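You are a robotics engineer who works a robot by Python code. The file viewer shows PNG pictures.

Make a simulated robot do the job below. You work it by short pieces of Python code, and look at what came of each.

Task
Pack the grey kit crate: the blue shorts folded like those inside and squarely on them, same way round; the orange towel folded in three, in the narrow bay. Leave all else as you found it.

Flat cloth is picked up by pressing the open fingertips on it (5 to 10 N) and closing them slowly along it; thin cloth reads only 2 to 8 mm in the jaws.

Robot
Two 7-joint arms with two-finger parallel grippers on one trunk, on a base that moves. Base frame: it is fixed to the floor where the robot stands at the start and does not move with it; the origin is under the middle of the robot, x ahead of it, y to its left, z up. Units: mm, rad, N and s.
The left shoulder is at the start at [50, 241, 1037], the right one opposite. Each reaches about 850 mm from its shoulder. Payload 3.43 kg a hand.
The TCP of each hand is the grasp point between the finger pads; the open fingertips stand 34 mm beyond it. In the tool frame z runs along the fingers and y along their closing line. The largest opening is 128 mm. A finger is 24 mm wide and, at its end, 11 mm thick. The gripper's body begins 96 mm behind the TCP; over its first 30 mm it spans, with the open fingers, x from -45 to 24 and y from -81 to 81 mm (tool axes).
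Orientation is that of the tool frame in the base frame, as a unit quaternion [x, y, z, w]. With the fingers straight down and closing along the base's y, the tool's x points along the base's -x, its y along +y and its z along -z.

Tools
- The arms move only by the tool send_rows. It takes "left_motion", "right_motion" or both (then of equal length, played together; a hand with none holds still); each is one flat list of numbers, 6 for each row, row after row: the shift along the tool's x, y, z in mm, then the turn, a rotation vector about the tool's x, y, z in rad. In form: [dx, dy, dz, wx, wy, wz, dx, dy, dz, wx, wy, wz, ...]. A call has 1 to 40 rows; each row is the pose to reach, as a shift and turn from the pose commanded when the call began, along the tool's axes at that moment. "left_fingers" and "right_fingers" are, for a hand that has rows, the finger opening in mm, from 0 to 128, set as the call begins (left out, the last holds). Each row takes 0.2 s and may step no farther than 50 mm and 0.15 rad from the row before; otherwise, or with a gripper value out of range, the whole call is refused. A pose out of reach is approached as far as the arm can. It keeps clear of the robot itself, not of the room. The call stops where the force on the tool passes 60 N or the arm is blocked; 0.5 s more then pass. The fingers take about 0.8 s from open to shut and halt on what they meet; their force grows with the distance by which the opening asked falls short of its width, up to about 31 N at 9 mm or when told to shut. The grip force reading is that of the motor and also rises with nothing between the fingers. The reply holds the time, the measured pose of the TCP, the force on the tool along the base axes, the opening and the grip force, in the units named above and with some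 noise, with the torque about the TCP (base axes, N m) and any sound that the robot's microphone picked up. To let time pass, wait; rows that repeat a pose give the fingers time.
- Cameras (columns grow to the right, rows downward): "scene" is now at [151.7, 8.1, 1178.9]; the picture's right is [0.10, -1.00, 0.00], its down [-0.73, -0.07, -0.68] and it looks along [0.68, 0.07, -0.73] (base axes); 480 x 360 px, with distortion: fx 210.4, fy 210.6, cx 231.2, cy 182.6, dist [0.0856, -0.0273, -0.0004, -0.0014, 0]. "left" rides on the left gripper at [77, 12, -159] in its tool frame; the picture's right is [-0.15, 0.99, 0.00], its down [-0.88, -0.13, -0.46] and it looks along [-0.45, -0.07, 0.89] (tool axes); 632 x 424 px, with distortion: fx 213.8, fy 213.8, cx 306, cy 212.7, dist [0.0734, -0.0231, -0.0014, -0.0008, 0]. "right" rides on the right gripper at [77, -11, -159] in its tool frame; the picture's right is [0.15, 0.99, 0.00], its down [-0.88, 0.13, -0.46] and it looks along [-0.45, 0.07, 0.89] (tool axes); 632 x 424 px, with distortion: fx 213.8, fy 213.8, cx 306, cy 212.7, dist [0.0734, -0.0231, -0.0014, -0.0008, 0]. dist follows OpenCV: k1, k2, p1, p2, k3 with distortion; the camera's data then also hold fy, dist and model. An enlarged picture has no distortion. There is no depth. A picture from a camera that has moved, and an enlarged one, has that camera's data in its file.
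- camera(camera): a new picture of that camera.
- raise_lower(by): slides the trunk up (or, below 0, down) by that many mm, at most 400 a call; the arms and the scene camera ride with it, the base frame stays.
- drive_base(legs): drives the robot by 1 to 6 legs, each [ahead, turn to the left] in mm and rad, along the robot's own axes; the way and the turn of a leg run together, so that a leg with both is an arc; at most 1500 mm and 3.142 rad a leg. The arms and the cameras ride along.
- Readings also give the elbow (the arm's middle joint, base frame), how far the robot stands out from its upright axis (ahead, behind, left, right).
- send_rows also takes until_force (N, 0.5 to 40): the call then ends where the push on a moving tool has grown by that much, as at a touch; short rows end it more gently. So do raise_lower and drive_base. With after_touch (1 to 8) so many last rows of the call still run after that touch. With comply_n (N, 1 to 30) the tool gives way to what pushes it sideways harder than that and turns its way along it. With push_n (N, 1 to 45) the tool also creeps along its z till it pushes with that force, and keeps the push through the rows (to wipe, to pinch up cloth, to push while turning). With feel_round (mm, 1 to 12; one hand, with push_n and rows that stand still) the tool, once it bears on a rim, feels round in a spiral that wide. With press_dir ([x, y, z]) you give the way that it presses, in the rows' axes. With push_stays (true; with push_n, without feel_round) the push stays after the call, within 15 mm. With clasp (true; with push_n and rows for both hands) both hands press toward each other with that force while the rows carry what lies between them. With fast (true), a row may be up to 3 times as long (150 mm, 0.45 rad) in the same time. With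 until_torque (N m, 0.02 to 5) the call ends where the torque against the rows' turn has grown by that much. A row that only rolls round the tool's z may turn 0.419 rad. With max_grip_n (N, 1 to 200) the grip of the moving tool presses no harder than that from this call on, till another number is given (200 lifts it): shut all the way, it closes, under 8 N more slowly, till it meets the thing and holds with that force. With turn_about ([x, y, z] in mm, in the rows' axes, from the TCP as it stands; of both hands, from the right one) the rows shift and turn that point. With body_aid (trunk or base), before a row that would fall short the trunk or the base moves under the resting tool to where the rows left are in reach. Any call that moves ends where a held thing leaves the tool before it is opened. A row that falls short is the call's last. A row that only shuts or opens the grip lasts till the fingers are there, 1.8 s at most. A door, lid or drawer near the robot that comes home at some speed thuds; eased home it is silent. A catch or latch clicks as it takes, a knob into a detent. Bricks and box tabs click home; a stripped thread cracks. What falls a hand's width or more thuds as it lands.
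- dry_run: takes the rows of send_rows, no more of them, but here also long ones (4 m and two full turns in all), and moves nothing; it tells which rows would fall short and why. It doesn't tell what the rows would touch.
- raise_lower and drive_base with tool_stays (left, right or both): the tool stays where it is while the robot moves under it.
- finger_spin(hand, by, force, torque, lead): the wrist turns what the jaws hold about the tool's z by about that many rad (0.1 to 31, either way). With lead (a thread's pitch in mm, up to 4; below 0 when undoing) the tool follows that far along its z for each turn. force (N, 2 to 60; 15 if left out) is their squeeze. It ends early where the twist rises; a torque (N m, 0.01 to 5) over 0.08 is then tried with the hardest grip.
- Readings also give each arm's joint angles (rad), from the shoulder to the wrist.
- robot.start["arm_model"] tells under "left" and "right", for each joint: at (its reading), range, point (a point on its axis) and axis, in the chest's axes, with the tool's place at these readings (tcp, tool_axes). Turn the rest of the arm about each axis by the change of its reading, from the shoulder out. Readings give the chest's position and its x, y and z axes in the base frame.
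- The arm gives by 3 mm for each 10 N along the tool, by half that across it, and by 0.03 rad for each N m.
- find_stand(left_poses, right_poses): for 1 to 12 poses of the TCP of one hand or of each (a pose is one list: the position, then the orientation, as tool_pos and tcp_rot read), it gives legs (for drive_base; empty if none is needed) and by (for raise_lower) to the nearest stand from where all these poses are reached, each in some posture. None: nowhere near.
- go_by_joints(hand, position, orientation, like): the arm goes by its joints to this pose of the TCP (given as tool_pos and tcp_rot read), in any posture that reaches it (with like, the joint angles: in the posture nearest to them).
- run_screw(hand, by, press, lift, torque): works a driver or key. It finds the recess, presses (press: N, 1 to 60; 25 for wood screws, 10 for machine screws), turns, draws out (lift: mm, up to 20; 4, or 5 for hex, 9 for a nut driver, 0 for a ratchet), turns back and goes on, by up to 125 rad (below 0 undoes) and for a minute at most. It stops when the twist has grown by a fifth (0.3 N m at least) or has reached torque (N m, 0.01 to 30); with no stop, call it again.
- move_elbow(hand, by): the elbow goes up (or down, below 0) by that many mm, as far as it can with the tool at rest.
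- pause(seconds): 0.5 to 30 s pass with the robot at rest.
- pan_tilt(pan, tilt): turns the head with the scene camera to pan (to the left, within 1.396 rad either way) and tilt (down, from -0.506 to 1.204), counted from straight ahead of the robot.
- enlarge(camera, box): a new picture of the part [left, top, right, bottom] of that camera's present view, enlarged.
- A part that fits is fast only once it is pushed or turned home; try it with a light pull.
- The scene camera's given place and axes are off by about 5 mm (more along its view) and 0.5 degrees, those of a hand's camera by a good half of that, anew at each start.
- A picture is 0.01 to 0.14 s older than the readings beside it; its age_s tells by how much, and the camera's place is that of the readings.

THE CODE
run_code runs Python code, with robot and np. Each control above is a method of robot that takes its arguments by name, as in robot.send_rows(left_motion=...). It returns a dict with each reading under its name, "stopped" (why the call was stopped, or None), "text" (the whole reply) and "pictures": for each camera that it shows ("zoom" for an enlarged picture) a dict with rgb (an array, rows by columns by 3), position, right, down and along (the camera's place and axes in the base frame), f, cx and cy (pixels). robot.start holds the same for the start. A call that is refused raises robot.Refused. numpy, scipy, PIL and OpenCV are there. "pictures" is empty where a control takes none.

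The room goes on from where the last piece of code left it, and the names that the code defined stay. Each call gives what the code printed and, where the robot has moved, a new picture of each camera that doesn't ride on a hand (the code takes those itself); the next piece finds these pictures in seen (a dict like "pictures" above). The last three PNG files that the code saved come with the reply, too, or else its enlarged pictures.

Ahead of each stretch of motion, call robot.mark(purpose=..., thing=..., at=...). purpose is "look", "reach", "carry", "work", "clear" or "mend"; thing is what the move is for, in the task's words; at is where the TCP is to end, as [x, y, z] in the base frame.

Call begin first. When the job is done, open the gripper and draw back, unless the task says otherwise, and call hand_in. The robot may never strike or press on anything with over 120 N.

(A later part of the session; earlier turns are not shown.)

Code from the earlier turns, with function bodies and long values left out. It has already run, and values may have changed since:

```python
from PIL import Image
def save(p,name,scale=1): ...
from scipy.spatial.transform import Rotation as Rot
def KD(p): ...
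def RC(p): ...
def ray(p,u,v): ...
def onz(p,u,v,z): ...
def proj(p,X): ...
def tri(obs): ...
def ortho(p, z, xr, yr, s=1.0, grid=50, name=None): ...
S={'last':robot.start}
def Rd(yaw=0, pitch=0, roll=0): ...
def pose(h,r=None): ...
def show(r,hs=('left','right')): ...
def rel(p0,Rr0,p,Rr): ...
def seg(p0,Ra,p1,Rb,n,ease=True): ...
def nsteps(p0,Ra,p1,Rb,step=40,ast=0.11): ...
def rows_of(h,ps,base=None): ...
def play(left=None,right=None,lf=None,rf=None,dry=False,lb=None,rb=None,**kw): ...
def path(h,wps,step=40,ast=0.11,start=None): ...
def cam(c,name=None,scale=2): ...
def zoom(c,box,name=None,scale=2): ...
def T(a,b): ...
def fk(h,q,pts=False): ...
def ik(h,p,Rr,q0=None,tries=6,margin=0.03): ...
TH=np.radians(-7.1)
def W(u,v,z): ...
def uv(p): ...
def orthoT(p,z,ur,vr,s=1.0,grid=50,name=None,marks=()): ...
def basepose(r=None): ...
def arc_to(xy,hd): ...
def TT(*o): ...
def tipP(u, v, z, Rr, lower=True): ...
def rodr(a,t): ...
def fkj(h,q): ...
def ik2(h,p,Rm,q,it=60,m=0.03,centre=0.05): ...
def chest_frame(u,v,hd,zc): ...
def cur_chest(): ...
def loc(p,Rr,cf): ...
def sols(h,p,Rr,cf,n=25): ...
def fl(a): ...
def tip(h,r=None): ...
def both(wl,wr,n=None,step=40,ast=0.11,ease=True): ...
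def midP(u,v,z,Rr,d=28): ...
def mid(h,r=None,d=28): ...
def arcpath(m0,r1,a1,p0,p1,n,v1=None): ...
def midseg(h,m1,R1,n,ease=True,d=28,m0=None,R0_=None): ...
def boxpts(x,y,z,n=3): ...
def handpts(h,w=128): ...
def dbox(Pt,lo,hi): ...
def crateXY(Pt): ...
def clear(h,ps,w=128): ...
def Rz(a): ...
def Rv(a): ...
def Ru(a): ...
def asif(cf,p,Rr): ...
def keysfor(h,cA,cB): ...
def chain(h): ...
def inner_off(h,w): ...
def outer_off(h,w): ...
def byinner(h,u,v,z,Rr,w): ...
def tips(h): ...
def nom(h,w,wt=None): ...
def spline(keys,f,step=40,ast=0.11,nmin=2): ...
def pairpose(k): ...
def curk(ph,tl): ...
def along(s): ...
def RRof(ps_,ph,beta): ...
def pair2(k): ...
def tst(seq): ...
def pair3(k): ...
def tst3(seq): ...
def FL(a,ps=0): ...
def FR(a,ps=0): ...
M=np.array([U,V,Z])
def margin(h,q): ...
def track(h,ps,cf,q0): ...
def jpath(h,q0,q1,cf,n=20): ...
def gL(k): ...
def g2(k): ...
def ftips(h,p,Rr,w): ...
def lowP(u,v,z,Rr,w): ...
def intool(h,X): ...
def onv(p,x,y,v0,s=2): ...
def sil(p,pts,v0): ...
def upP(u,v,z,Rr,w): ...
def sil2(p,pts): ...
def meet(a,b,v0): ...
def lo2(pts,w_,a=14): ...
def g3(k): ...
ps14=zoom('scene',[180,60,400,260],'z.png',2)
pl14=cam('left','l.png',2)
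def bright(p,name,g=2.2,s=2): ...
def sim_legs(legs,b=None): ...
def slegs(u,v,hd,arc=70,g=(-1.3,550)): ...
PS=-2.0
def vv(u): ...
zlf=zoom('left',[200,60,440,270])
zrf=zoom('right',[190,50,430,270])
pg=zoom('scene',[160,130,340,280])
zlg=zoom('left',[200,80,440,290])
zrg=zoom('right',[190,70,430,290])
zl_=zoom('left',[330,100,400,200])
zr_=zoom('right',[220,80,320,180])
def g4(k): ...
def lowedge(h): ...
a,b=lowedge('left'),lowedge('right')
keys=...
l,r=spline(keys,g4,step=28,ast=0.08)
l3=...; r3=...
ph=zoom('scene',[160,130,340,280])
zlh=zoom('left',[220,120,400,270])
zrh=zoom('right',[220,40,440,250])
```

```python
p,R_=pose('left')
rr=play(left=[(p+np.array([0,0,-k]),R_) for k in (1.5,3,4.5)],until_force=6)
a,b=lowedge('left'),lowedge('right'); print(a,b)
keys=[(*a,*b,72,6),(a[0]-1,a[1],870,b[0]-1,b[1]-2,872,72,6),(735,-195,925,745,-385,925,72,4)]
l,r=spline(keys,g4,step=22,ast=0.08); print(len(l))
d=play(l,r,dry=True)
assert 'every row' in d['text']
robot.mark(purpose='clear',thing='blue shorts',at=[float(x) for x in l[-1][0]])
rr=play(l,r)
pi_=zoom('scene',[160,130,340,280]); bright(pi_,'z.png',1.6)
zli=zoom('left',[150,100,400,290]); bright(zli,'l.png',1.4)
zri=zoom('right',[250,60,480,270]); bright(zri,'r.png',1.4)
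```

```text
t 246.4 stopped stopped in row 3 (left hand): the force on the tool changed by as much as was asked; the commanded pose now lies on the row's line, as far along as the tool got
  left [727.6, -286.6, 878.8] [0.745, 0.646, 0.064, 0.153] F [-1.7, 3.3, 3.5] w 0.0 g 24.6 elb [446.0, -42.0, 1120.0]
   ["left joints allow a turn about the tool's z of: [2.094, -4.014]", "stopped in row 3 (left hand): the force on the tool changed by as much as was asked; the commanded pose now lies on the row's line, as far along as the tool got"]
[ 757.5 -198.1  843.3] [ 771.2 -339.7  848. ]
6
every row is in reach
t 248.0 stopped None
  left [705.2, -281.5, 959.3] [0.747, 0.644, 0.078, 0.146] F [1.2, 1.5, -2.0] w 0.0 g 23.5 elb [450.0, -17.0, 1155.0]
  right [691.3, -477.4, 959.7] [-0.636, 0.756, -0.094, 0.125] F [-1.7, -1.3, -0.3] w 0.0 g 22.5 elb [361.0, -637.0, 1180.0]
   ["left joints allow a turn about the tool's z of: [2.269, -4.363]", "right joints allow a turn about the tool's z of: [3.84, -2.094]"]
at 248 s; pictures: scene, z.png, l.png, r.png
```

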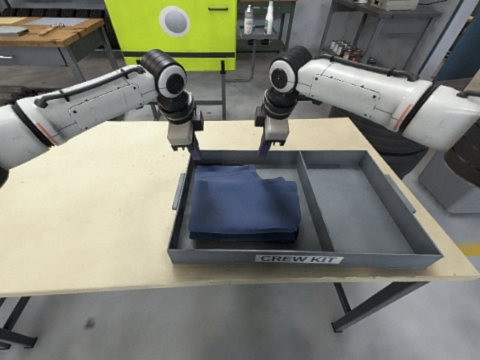

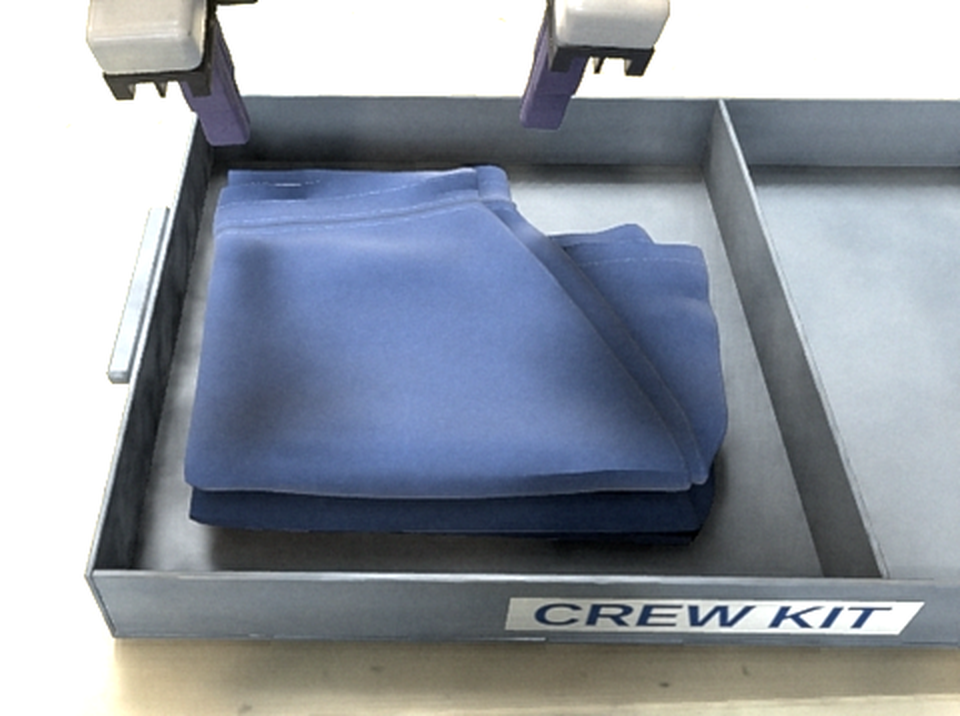

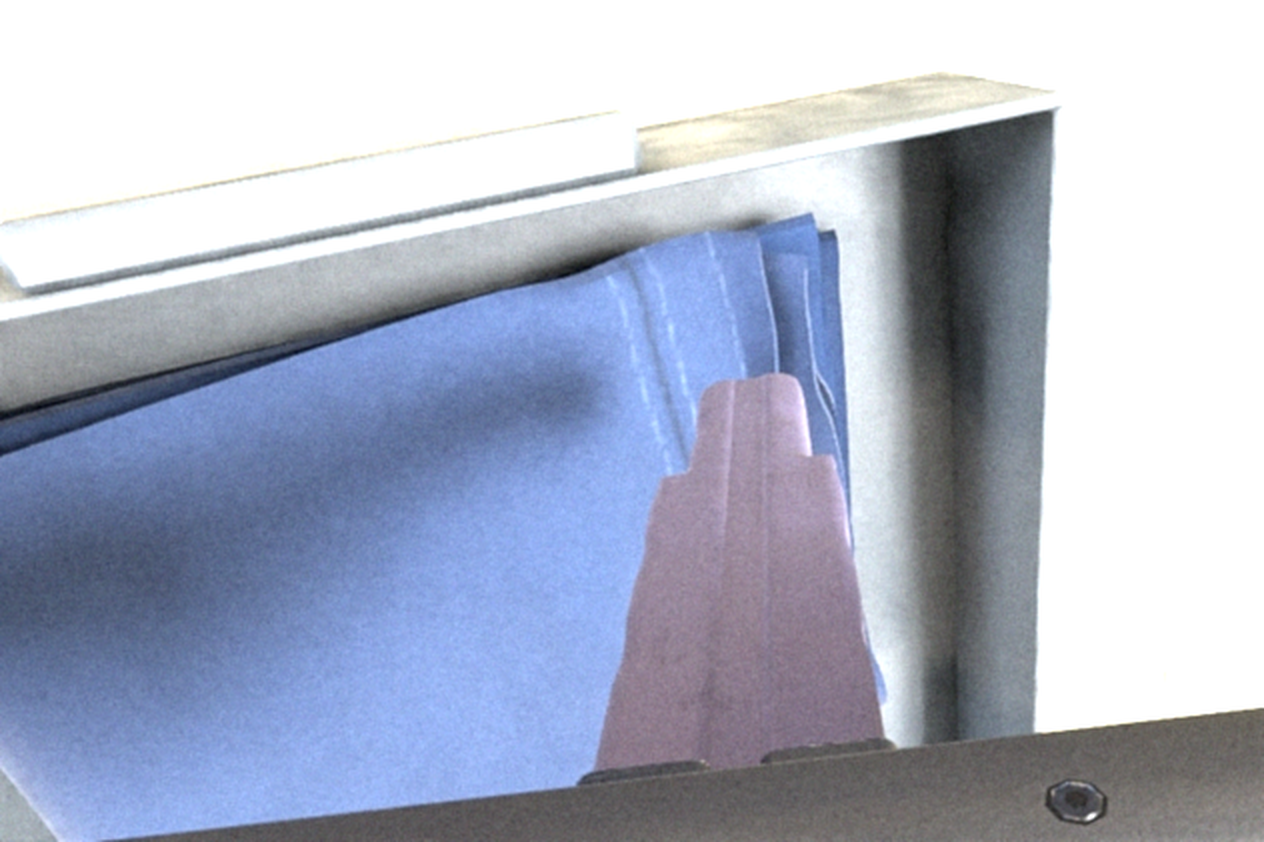

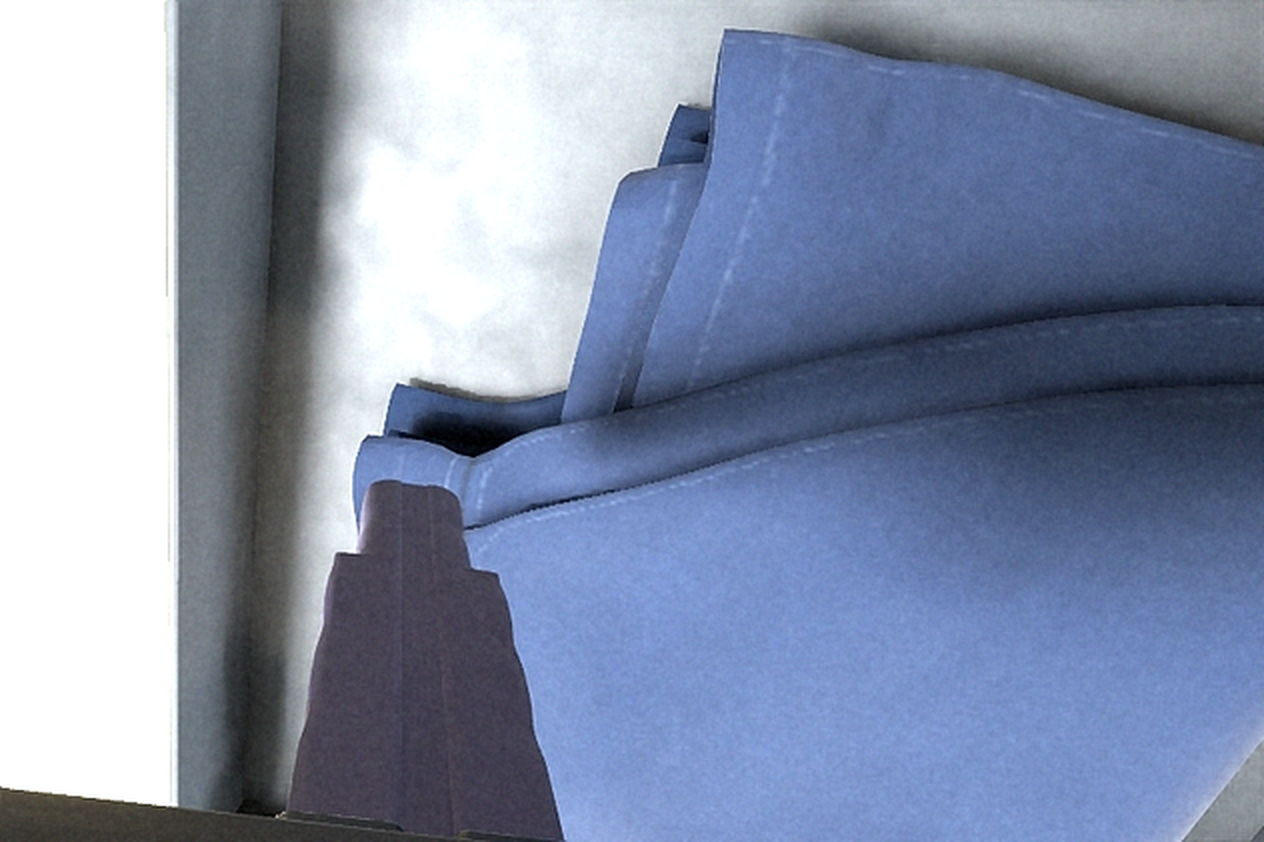

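```python
zrj=zoom('right',[335,62,425,142]); bright(zrj,'r.png',2.0)
pj=zoom('scene',[255,165,315,215]); bright(pj,'z.png',1.8)
print('waist L',TT((zli,760,235,2),(pi_,222,190,2)),TT((zli,806,257,2),(pi_,229,171,2)))
print('lower hem top',TT((zri,622,180,2),(pi_,638,226,2)),TT((zri,565,418,2),(pi_,556,236,2)))
print('upper hem',TT((zri,724,30,2),(pi_,699,247,2)))
print(uv(np.array(zrj['position'])))
```

```text
waist L (array([ 770.7, -177. ,  857.7]), [2.6, 2.6]) (array([ 778.9, -182.5,  868.1]), [2.9, 2.9])
lower hem top (array([ 727.7, -458.5,  853.6]), [2.3, 2.3]) (array([ 728.4, -398.8,  849. ]), [3.4, 3.4])
upper hem (array([ 710.5, -494. ,  851.1]), [0.2, 0.2])
[ 704.4 -474.4 1109.3]
at 248 s; pictures: r.png, z.png
```

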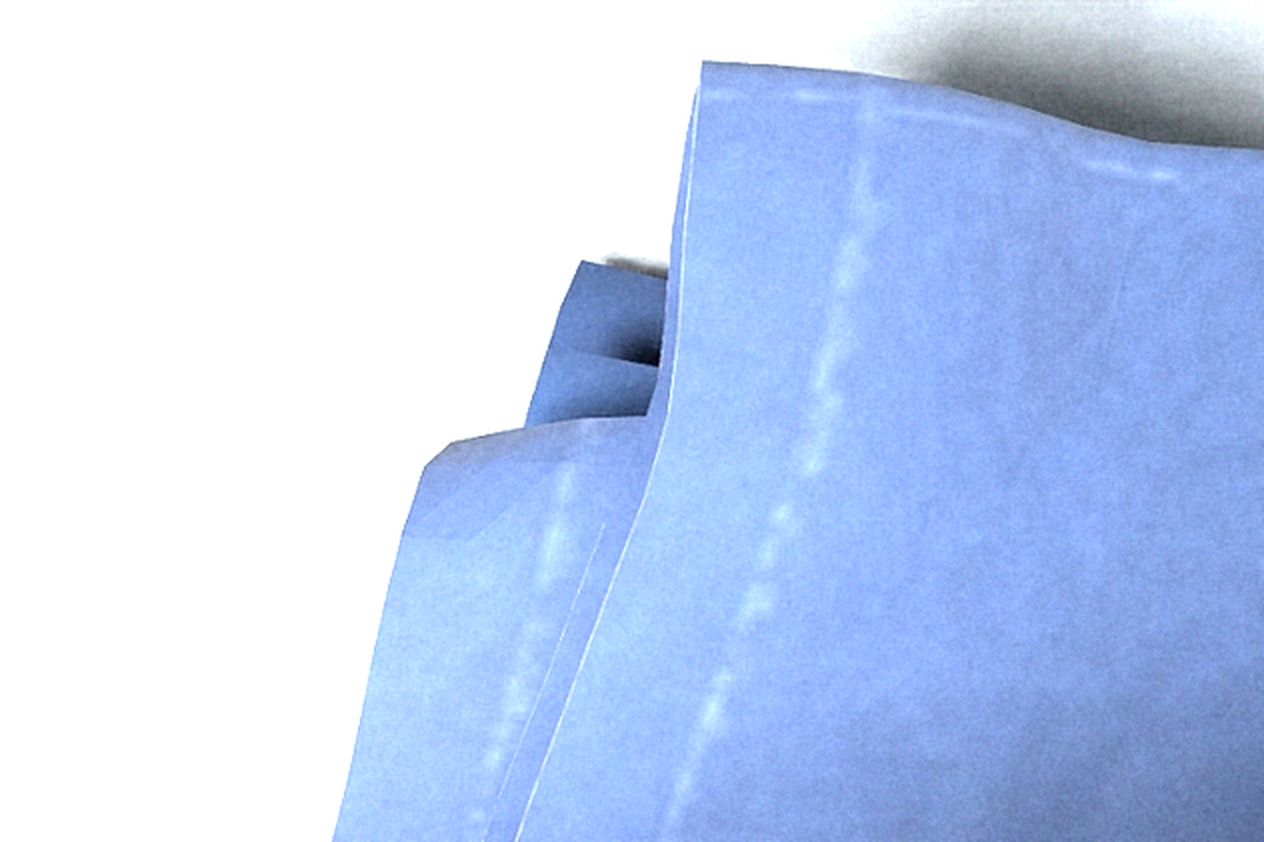

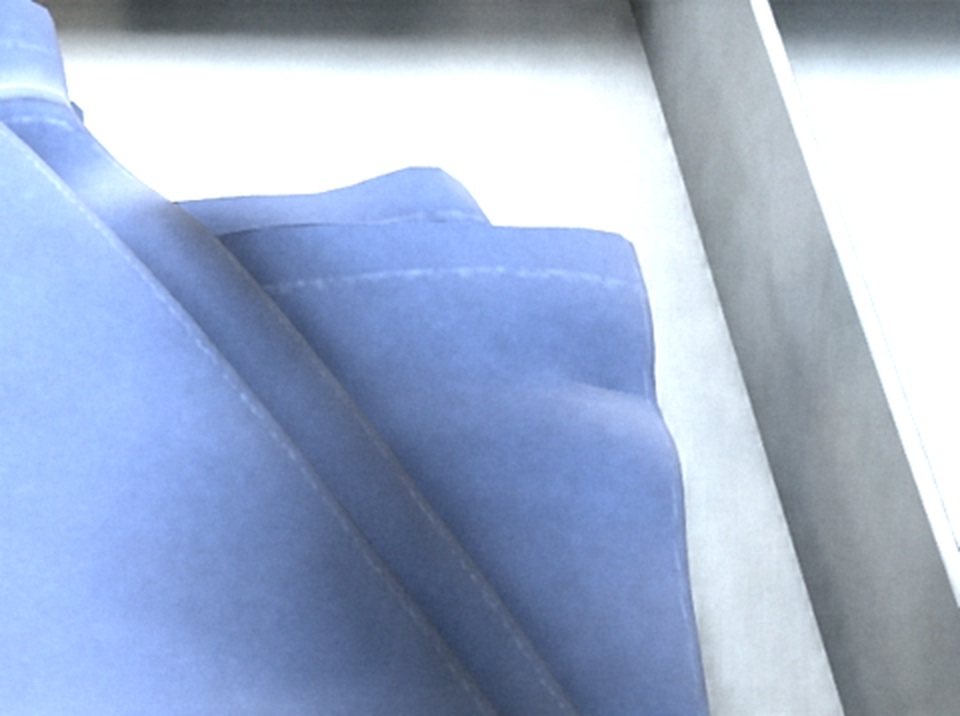

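```python
def crop(p,box,name,s,g=1.0):
    a=np.clip(np.array(p['rgb'],float)*g,0,255).astype(np.uint8)[box[1]:box[3],box[0]:box[2]]
    im=Image.fromarray(a); im.resize((im.width*s,im.height*s),Image.LANCZOS).save(name)
crop(pl14,(250,0,370,120),'l.png',7)
crop(ps14,(0,120,140,220),'z.png',7)
print('top',TT((pl14,640,62,2),(ps14,140,275,2)))
print('near corner bend',TT((pl14,558,207,2),(ps14,234,395,2)))
```

```text
top (array([619.5, 487.9, 897.2]), [3.2, 3.2])
near corner bend (array([545.2, 394.1, 818.3]), [2.1, 2.1])
at 248 s; pictures: l.png, z.png
```

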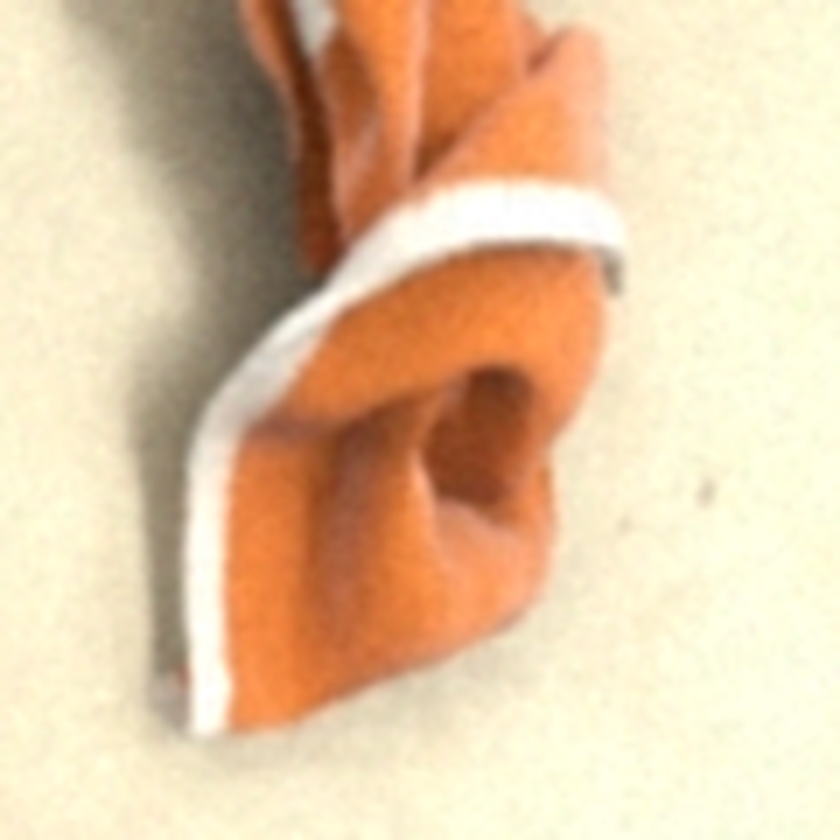

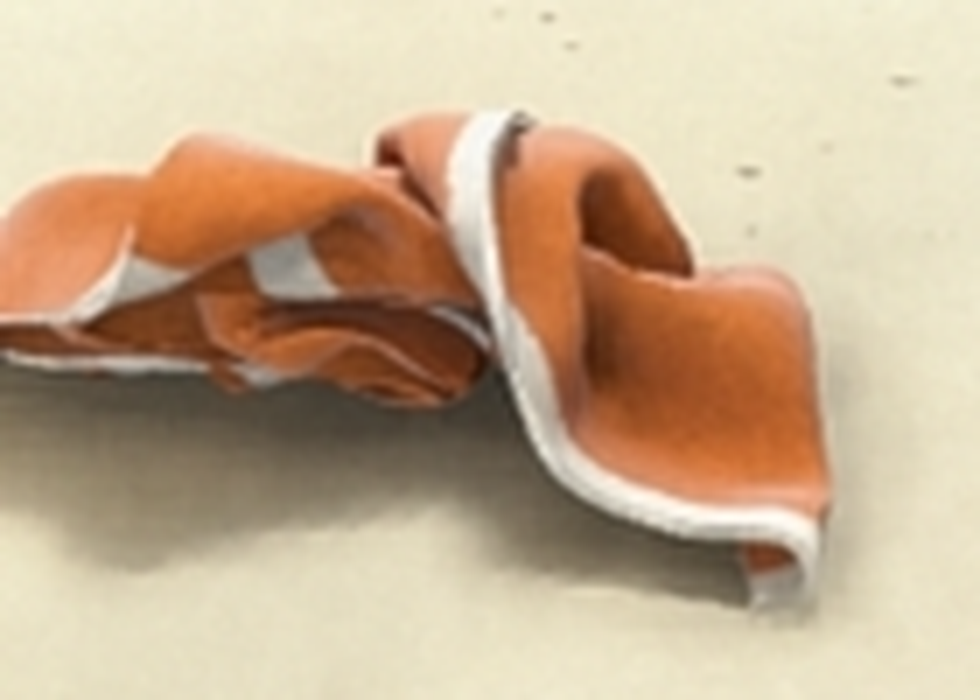

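```python
b=uv(np.r_[basepose()[:2],0])
tl=(midP(b[0]+560,b[1]+115,1000,FL(76,PS)),FL(76,PS)); tr=(midP(b[0]+560,b[1]-145,1000,FR(76,PS)),FR(76,PS))
l,r=both(tl,tr,step=30)
d=play(l,r,dry=True)
legs=slegs(70,480,-2,arc=0,g=(-1.6,-750)); print(legs)
assert 'every row' in d['text']
robot.mark(purpose='reach',thing='orange towel',at=[float(x) for x in W(600,480,1000)])
rr=play(l,r,lf=50,rf=50)
rr=show(robot.drive_base(legs=legs))
print(uv(np.r_[basepose()[:2],0]),np.degrees(basepose()[2]-TH),mid('left'),mid('right'))
ta=zoom('scene',[165,155,315,275],'z.png',2)
tb=cam('left','l.png',2); tc=cam('right','r.png',2)
```

```text
every row is in reach
[[0.0, -1.5127448042135727], [-757.336345366821, 0.0], [0.0, 1.5049198422820886]]
t 249.5 stopped None
  left [622.2, -240.5, 1027.1] [0.756, 0.644, 0.079, 0.09] F [-1.1, -0.2, -0.4] w 50.2 g 0.0 elb [442.0, 33.0, 1190.0]
  right [589.7, -498.6, 1026.5] [-0.644, 0.755, -0.093, 0.082] F [-1.8, -0.6, 1.1] w 50.0 g 0.1 elb [323.0, -704.0, 1222.0]
   ["left joints allow a turn about the tool's z of: [2.443, -3.665]", "right joints allow a turn about the tool's z of: [3.491, -2.443]"]
t 261.0 stopped None
  left [692.1, 509.9, 1027.2] [0.756, 0.644, 0.078, 0.09] F [-0.5, 0.5, -0.4] w 50.2 g 0.1 elb [511.0, 783.0, 1190.0]
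  right [659.6, 252.8, 1026.0] [-0.645, 0.754, -0.095, 0.08] F [-1.3, 0.1, 0.2] w 50.0 g 0.0 elb [394.0, 48.0, 1222.0]
[ 70.1 477.7   0. ] -1.4943669269623485 [ 630.4  591.4 1000. ] [630.2 332.1 998.9]
at 261 s; pictures: scene, z.png, l.png, r.png
```

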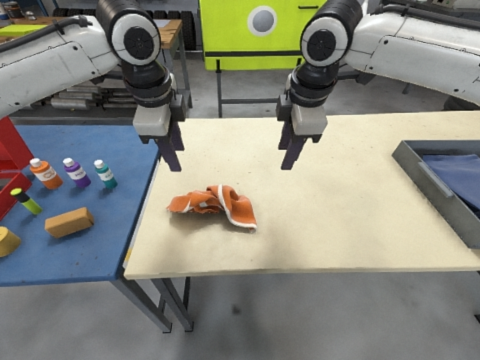

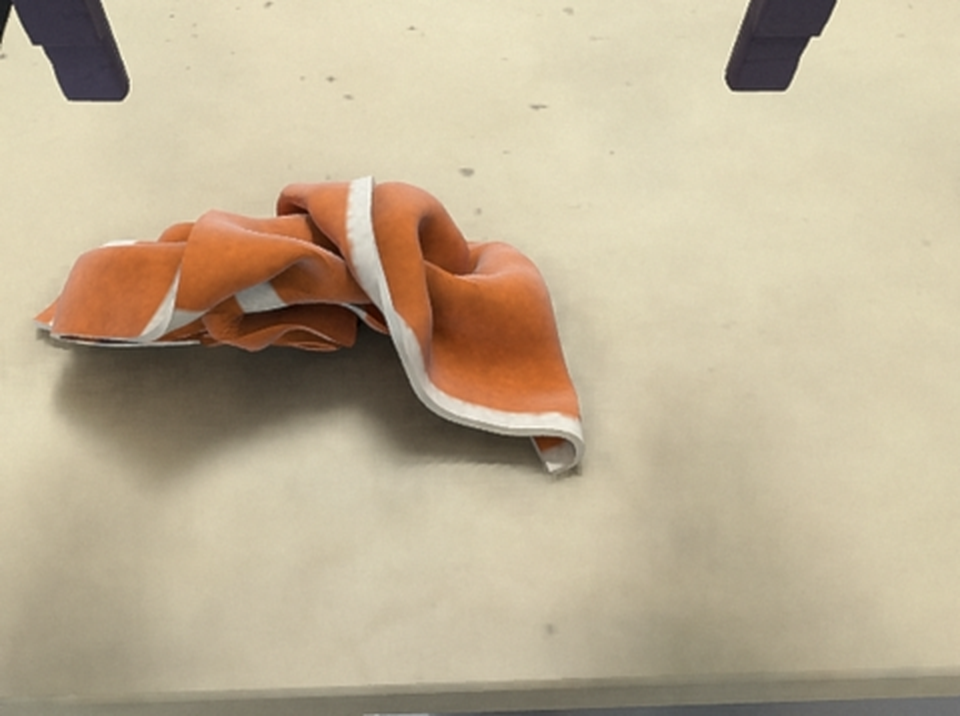

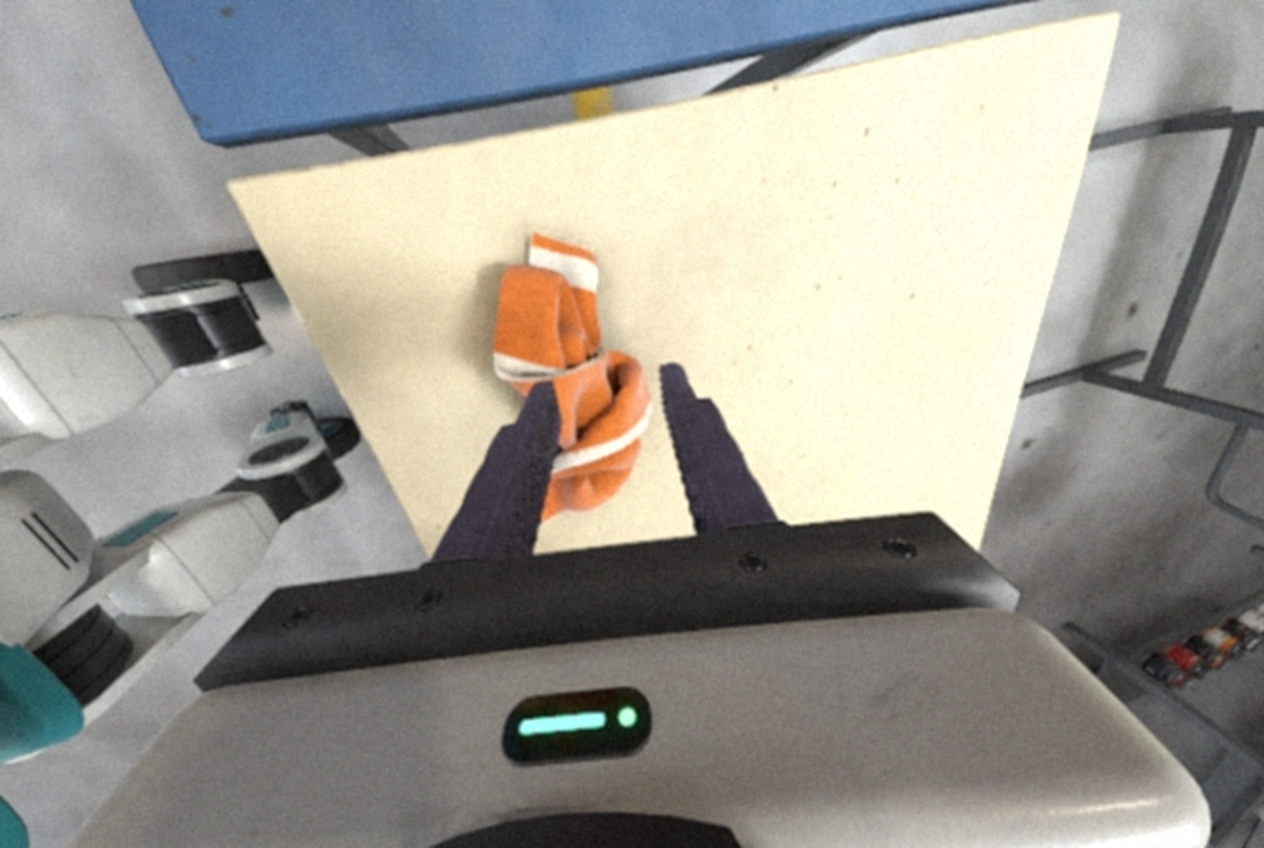

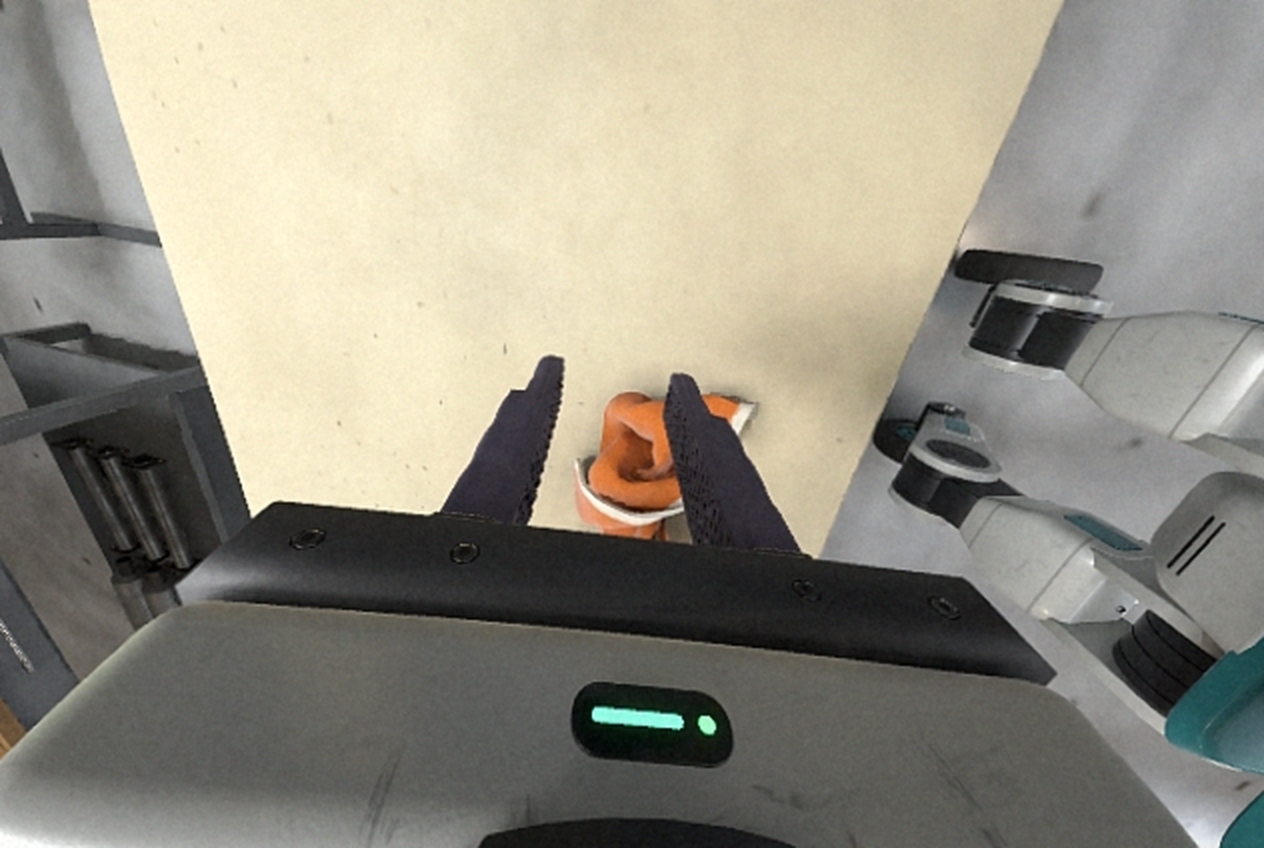

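```python
ta=zoom('scene',[162,170,266,248],'z.png',2)
tb=zoom('left',[215,105,365,265],'l.png',2)
tc=zoom('right',[275,185,395,275],'r.png',2)
```

```text
at 261 s; pictures: z.png, l.png, r.png
```

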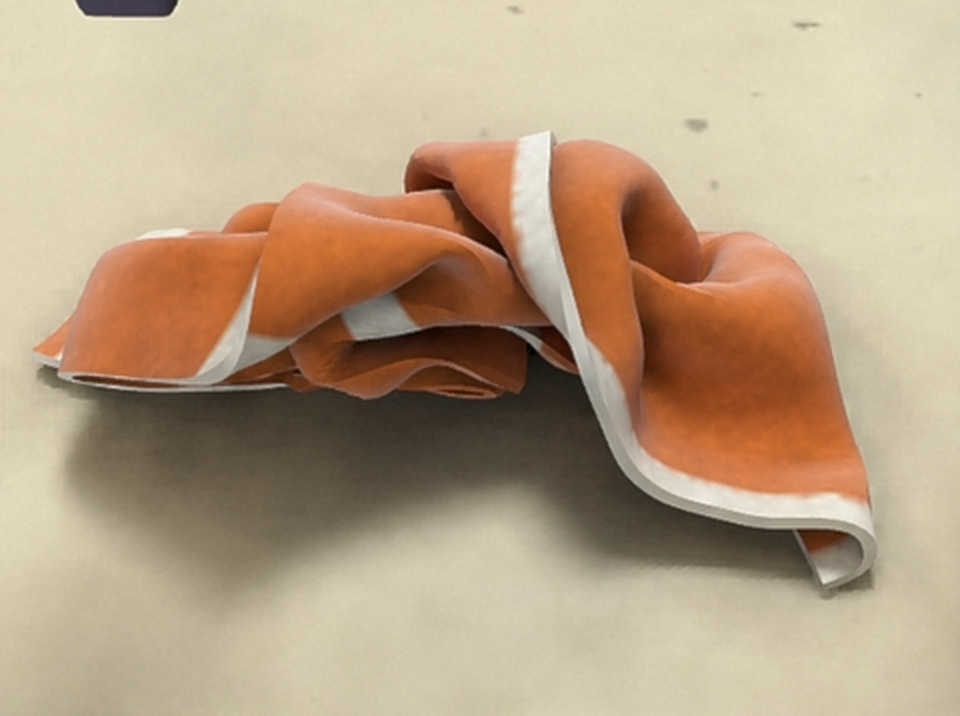

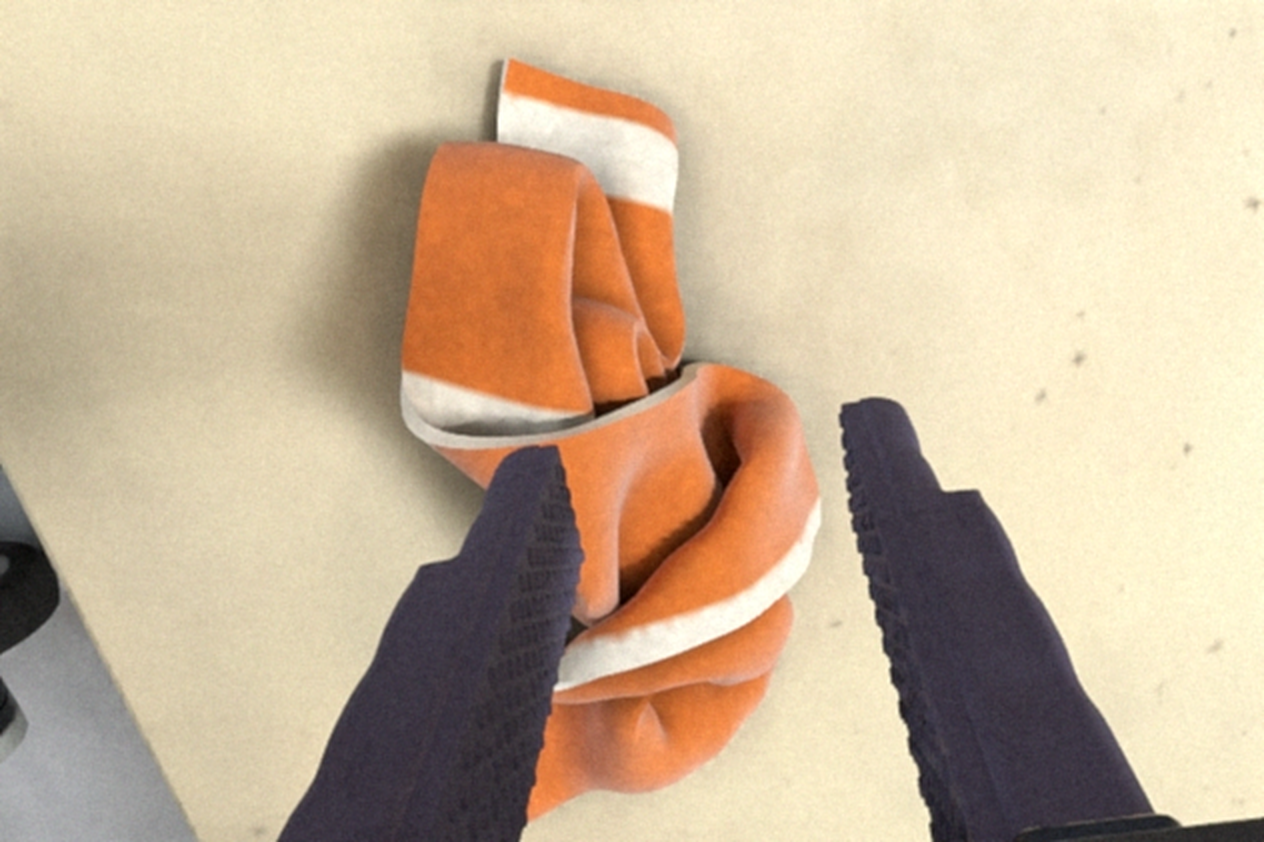

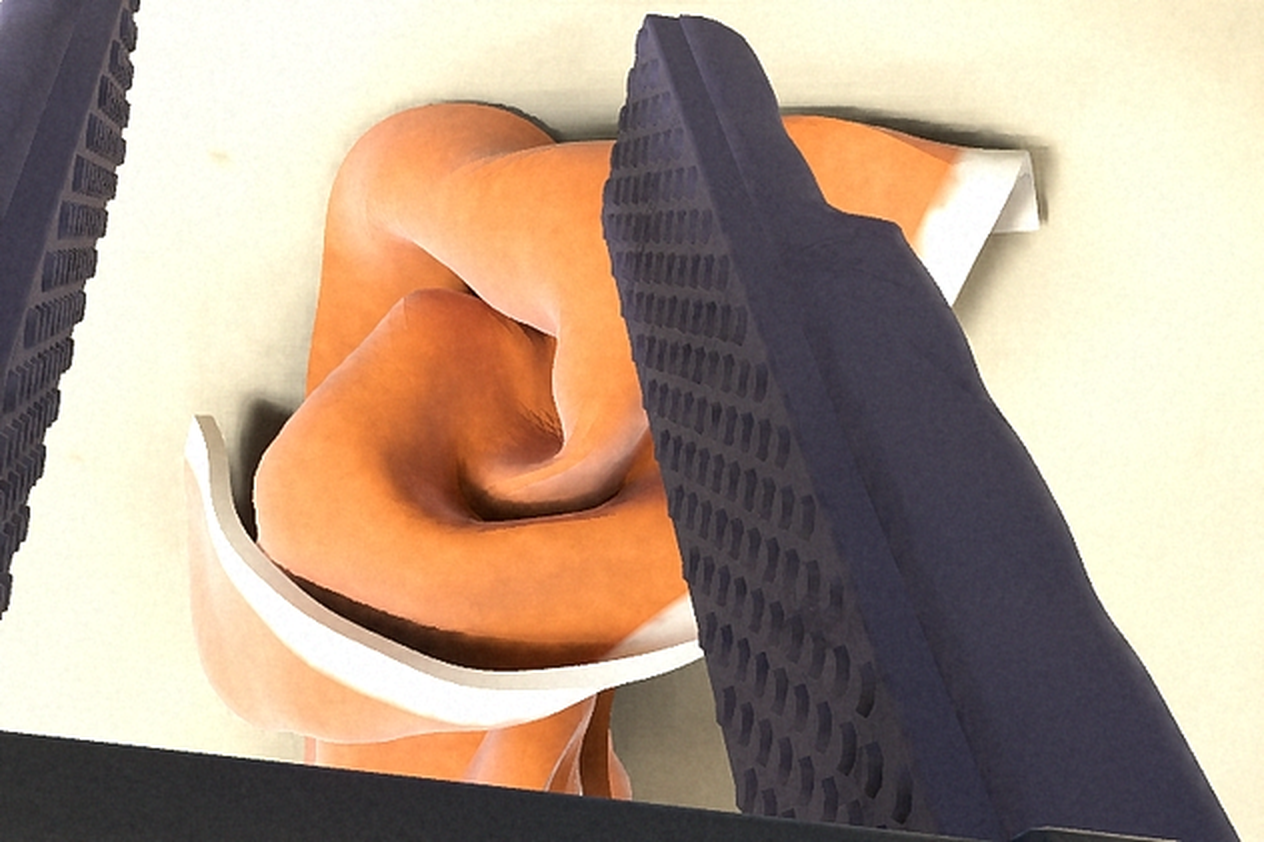

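```python
def epi(pa,xa,ya,pb,curve,s=2):
    # best match of a point in pa along a polyline in pb
    best=None
    for (x0,y0),(x1,y1) in zip(curve[:-1],curve[1:]):
        for t in np.linspace(0,1,25):
            X,e=TT((pa,xa,ya,s),(pb,x0+t*(x1-x0),y0+t*(y1-y0),s))
            if best is None or e[0]<best[1]: best=(X,e[0],(round(x0+t*(x1-x0)),round(y0+t*(y1-y0))))
    return best
print('near corner',TT((ta,824,586,2),(tc,1037,230,2)))
print('bend',TT((ta,868,525,2),(tc,1024,160,2)))
curveA=[(868,530),(800,522),(720,515),(660,492),(620,450),(590,385),(570,310),(555,235),(552,170),(553,133)]
for x,y in ((985,240),(955,300),(695,648),(600,672),(500,680),(400,655),(300,600),(240,535),(212,470),(205,417)):
    print((x,y),epi(tc,x,y,ta,curveA))
print('far corner with top view',TT((tc,203,417,2),(pl14,676,82,2)))
for x,y in ((300,600),(240,535),(212,470)):
    print(epi(tc,x,y,tb,[(555,690),(650,662),(740,628),(795,590),(815,545),(820,500)]))
print('left corner',TT((ta,35,352,2),(tb,507,60,2)))
```

```text
near corner (array([533.3, 410.5, 800.9]), [1.0, 1.0])
bend (array([543. , 394.3, 815.5]), [2.3, 2.3])
(985, 240) (array([544.7, 409.3, 816.1]), 0.1, (826, 525))
(955, 300) (array([547. , 423. , 815.7]), 0.1, (780, 520))
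(695, 648) (array([581.4, 483.6, 862.7]), 0.1, (578, 341))
(600, 672) (array([597.8, 487.5, 872.1]), 0.1, (564, 279))
(500, 680) (array([615.5, 490.2, 878.4]), 0.1, (554, 221))
(400, 655) (array([634.9, 491. , 877.2]), 0.1, (552, 178))
(300, 600) (array([657.3, 491.2, 868.2]), 0.0, (553, 145))
(240, 535) (array([674.9, 491.7, 851.2]), 0.0, (553, 142))
(212, 470) (array([688.1, 492.7, 828.8]), 0.1, (552, 159))
(205, 417) (array([696.5, 493.2, 808.1]), 0.0, (552, 181))
far corner with top view (array([691.6, 483.7, 821.3]), [1.8, 1.8])
(array([656.1, 486.8, 874.1]), 0.0, (756, 617))
(array([672.3, 484.6, 861.1]), 0.1, (793, 592))
(array([684.9, 484.8, 840.8]), 0.0, (810, 556))
left corner (array([623.3, 660.9, 812.1]), [4.5, 4.5])
at 261 s; pictures: none, as the robot has not moved
```

```python
for nm,pt,zz in (('bulge',(257,490),(835,850,865)),('bulge2',(290,415),(825,840,855)),('lobe',(325,250),(810,825)),('lobe2',(420,105),(810,825)),('hem',(215,470),(825,840)),('corner',(203,417),(808,820)),('flapL',(190,600),(820,840)),('flapL2',(240,720),(840,860))):
    print(nm,[uv(onz(tc,pt[0]/2,pt[1]/2,z)).round() for z in zz])
print('flap left bound',[uv(onz(tb,x/2,y/2,z)).round() for x,y,z in ((818,500,830),(795,400,830),(760,375,840),(690,365,850))])
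def RS(ro,ps=0,a=90): return Rz(ps)*Ru(ro)*FR(a)
Rg=RS(58,8)
print((M@Rg.as_matrix()).round(2))
gp=(midP(690,505,826,Rg),Rg); pre=(midP(697,450,862,Rg),Rg)
clear('right',[gp,pre],30)
for ub,vb,zc in ((70,478,1187),(70,478,1080),(130,478,1187),(170,478,1187),(170,478,1100),(200,478,1187)):
    cf=chest_frame(ub+3,vb,-1.5,zc); p0,Ra=pose('right'); p0=p0+W(ub-70,0,zc-1187)
    w_,mm,o=track('right',seg(p0,Ra,*pre,8)+[gp],cf,S['last']['right_joint angles'])
    print(ub,vb,zc,round(w_,1),round(mm,2),o[-1][0].round(2),o[-1][1].round())
```

```text
bulge [array([676., 491., 835.]), array([673., 481., 850.]), array([669., 471., 865.])]
bulge2 [array([673., 477., 825.]), array([670., 468., 840.]), array([667., 459., 855.])]
lobe [array([673., 445., 810.]), array([670., 437., 825.])]
lobe2 [array([657., 408., 810.]), array([655., 402., 825.])]
hem [array([688., 495., 825.]), array([684., 485., 840.])]
corner [array([697., 493., 808.]), array([694., 486., 820.])]
flapL [array([693., 535., 820.]), array([687., 519., 840.])]
flapL2 [array([673., 548., 840.]), array([668., 531., 860.])]
flap left bound [array([694., 500., 830.]), array([691., 538., 830.]), array([678., 553., 840.]), array([655., 565., 850.])]
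[[ 0.07 -0.99 -0.12]
 [-0.52 -0.14  0.84]
 [-0.85  0.   -0.53]]
right clear (table,crate) {'cam': (34, 349), 'body': (71, 402), 'wrist': (90, 322), 'fing': (13, 473)}
70 478 1187 267.2 0.03 [ 1.34 -0.25 -0.82  0.06  1.85 -1.47 -2.12] [ 338. -129.  -31.]
70 478 1080 4.1 0.03 [ 1.36 -0.08 -0.86  0.06  1.85 -1.5  -1.73] [ 353. -217.  -64.]
130 478 1187 0.0 0.53 [ 1.01  0.17 -1.01  0.67  1.93 -1.28 -1.61] [ 317. -278. -155.]
170 478 1187 0.0 0.53 [ 0.92  0.33 -1.06  1.01  1.93 -1.17 -1.46] [ 294. -325. -174.]
170 478 1100 0.0 0.52 [ 1.03  0.41 -1.06  1.21  1.96 -1.19 -1.25] [ 305. -350. -141.]
200 478 1187 0.0 0.53 [ 0.87  0.42 -1.09  1.2   1.93 -1.1  -1.38] [ 278. -351. -180.]
at 261 s; pictures: none, as the robot has not moved
```

```python
def RT(z,y):
    z=np.array(z,float); z/=np.linalg.norm(z); y=np.array(y,float); y-=z*(y@z); y/=np.linalg.norm(y)
    return Rot.from_matrix(M.T@np.array([np.cross(y,z),y,z]).T)
Rg=RT((0.06,0.88,-0.47),(-0.93,0,-0.36)); print((M@Rg.as_matrix()).round(2))
wg=32
def innerP(u,v,z,R_,w_,sgn=1): return (W(u,v,z)-R_.apply([0,sgn*w_/2,34]),R_)
dg=(M@Rg.as_matrix())[:,2]
cross=np.array([679.,487,833])
pre=innerP(*(cross-22*dg+np.array([5,0,2])),Rg,wg); gp=innerP(*(cross+26*dg),Rg,wg)
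clear('right',[pre,gp],wg)
robot.mark(purpose='reach',thing='orange towel',at=[float(x) for x in gp[0]])
rr=show(robot.drive_base(legs=[[80,0]]),())
p0,Ra=pose('right'); via=(pre[0]-50*Rg.as_matrix()[:,2]+W(8,0,15),Rg)
n=nsteps(p0,Ra,*via,35,0.11); r=seg(p0,Ra,*via,n,False)+seg(*via,*pre,3,True)
clear('right',r,wg)
pl_=(midP(590,640,985,FL(66,-10)),FL(66,-10)); l=seg(*pose('left'),*pl_,len(r))
d=play(l,r,dry=True)
if 'every row' in d['text']:
    rr=play(l,r,rf=wg)
    td=zoom('right',[240,130,400,280],'r.png',2)
    te=zoom('scene',[165,185,285,275],'z.png',2)
    tf=cam('left','l.png',2)
```

```text
[[ 0.32 -0.95  0.06]
 [-0.46 -0.1   0.88]
 [-0.83 -0.31 -0.47]]
right clear (table,crate) {'cam': (25, 360), 'body': (42, 406), 'wrist': (80, 314), 'fing': (7, 481)}
t 262.4 stopped None
right clear (table,crate) {'cam': (49, 318), 'body': (67, 368), 'wrist': (105, 289), 'fing': (32, 441)}
every row is in reach
t 265.5 stopped None
  left [653.7, 565.0, 1011.0] [0.788, 0.58, 0.123, 0.164] F [0.8, 0.1, 0.3] w 50.2 g 0.1 elb [530.0, 886.0, 1170.0]
  right [745.1, 349.9, 866.9] [0.656, -0.553, -0.252, -0.448] F [-1.2, -4.9, 0.2] w 31.9 g 0.2 elb [427.0, 44.0, 1028.0]
   ["left joints allow a turn about the tool's z of: [2.618, -3.491]", "right joints allow a turn about the tool's z of: [5.061, -1.222]"]
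at 266 s; pictures: scene, r.png, z.png, l.png
```

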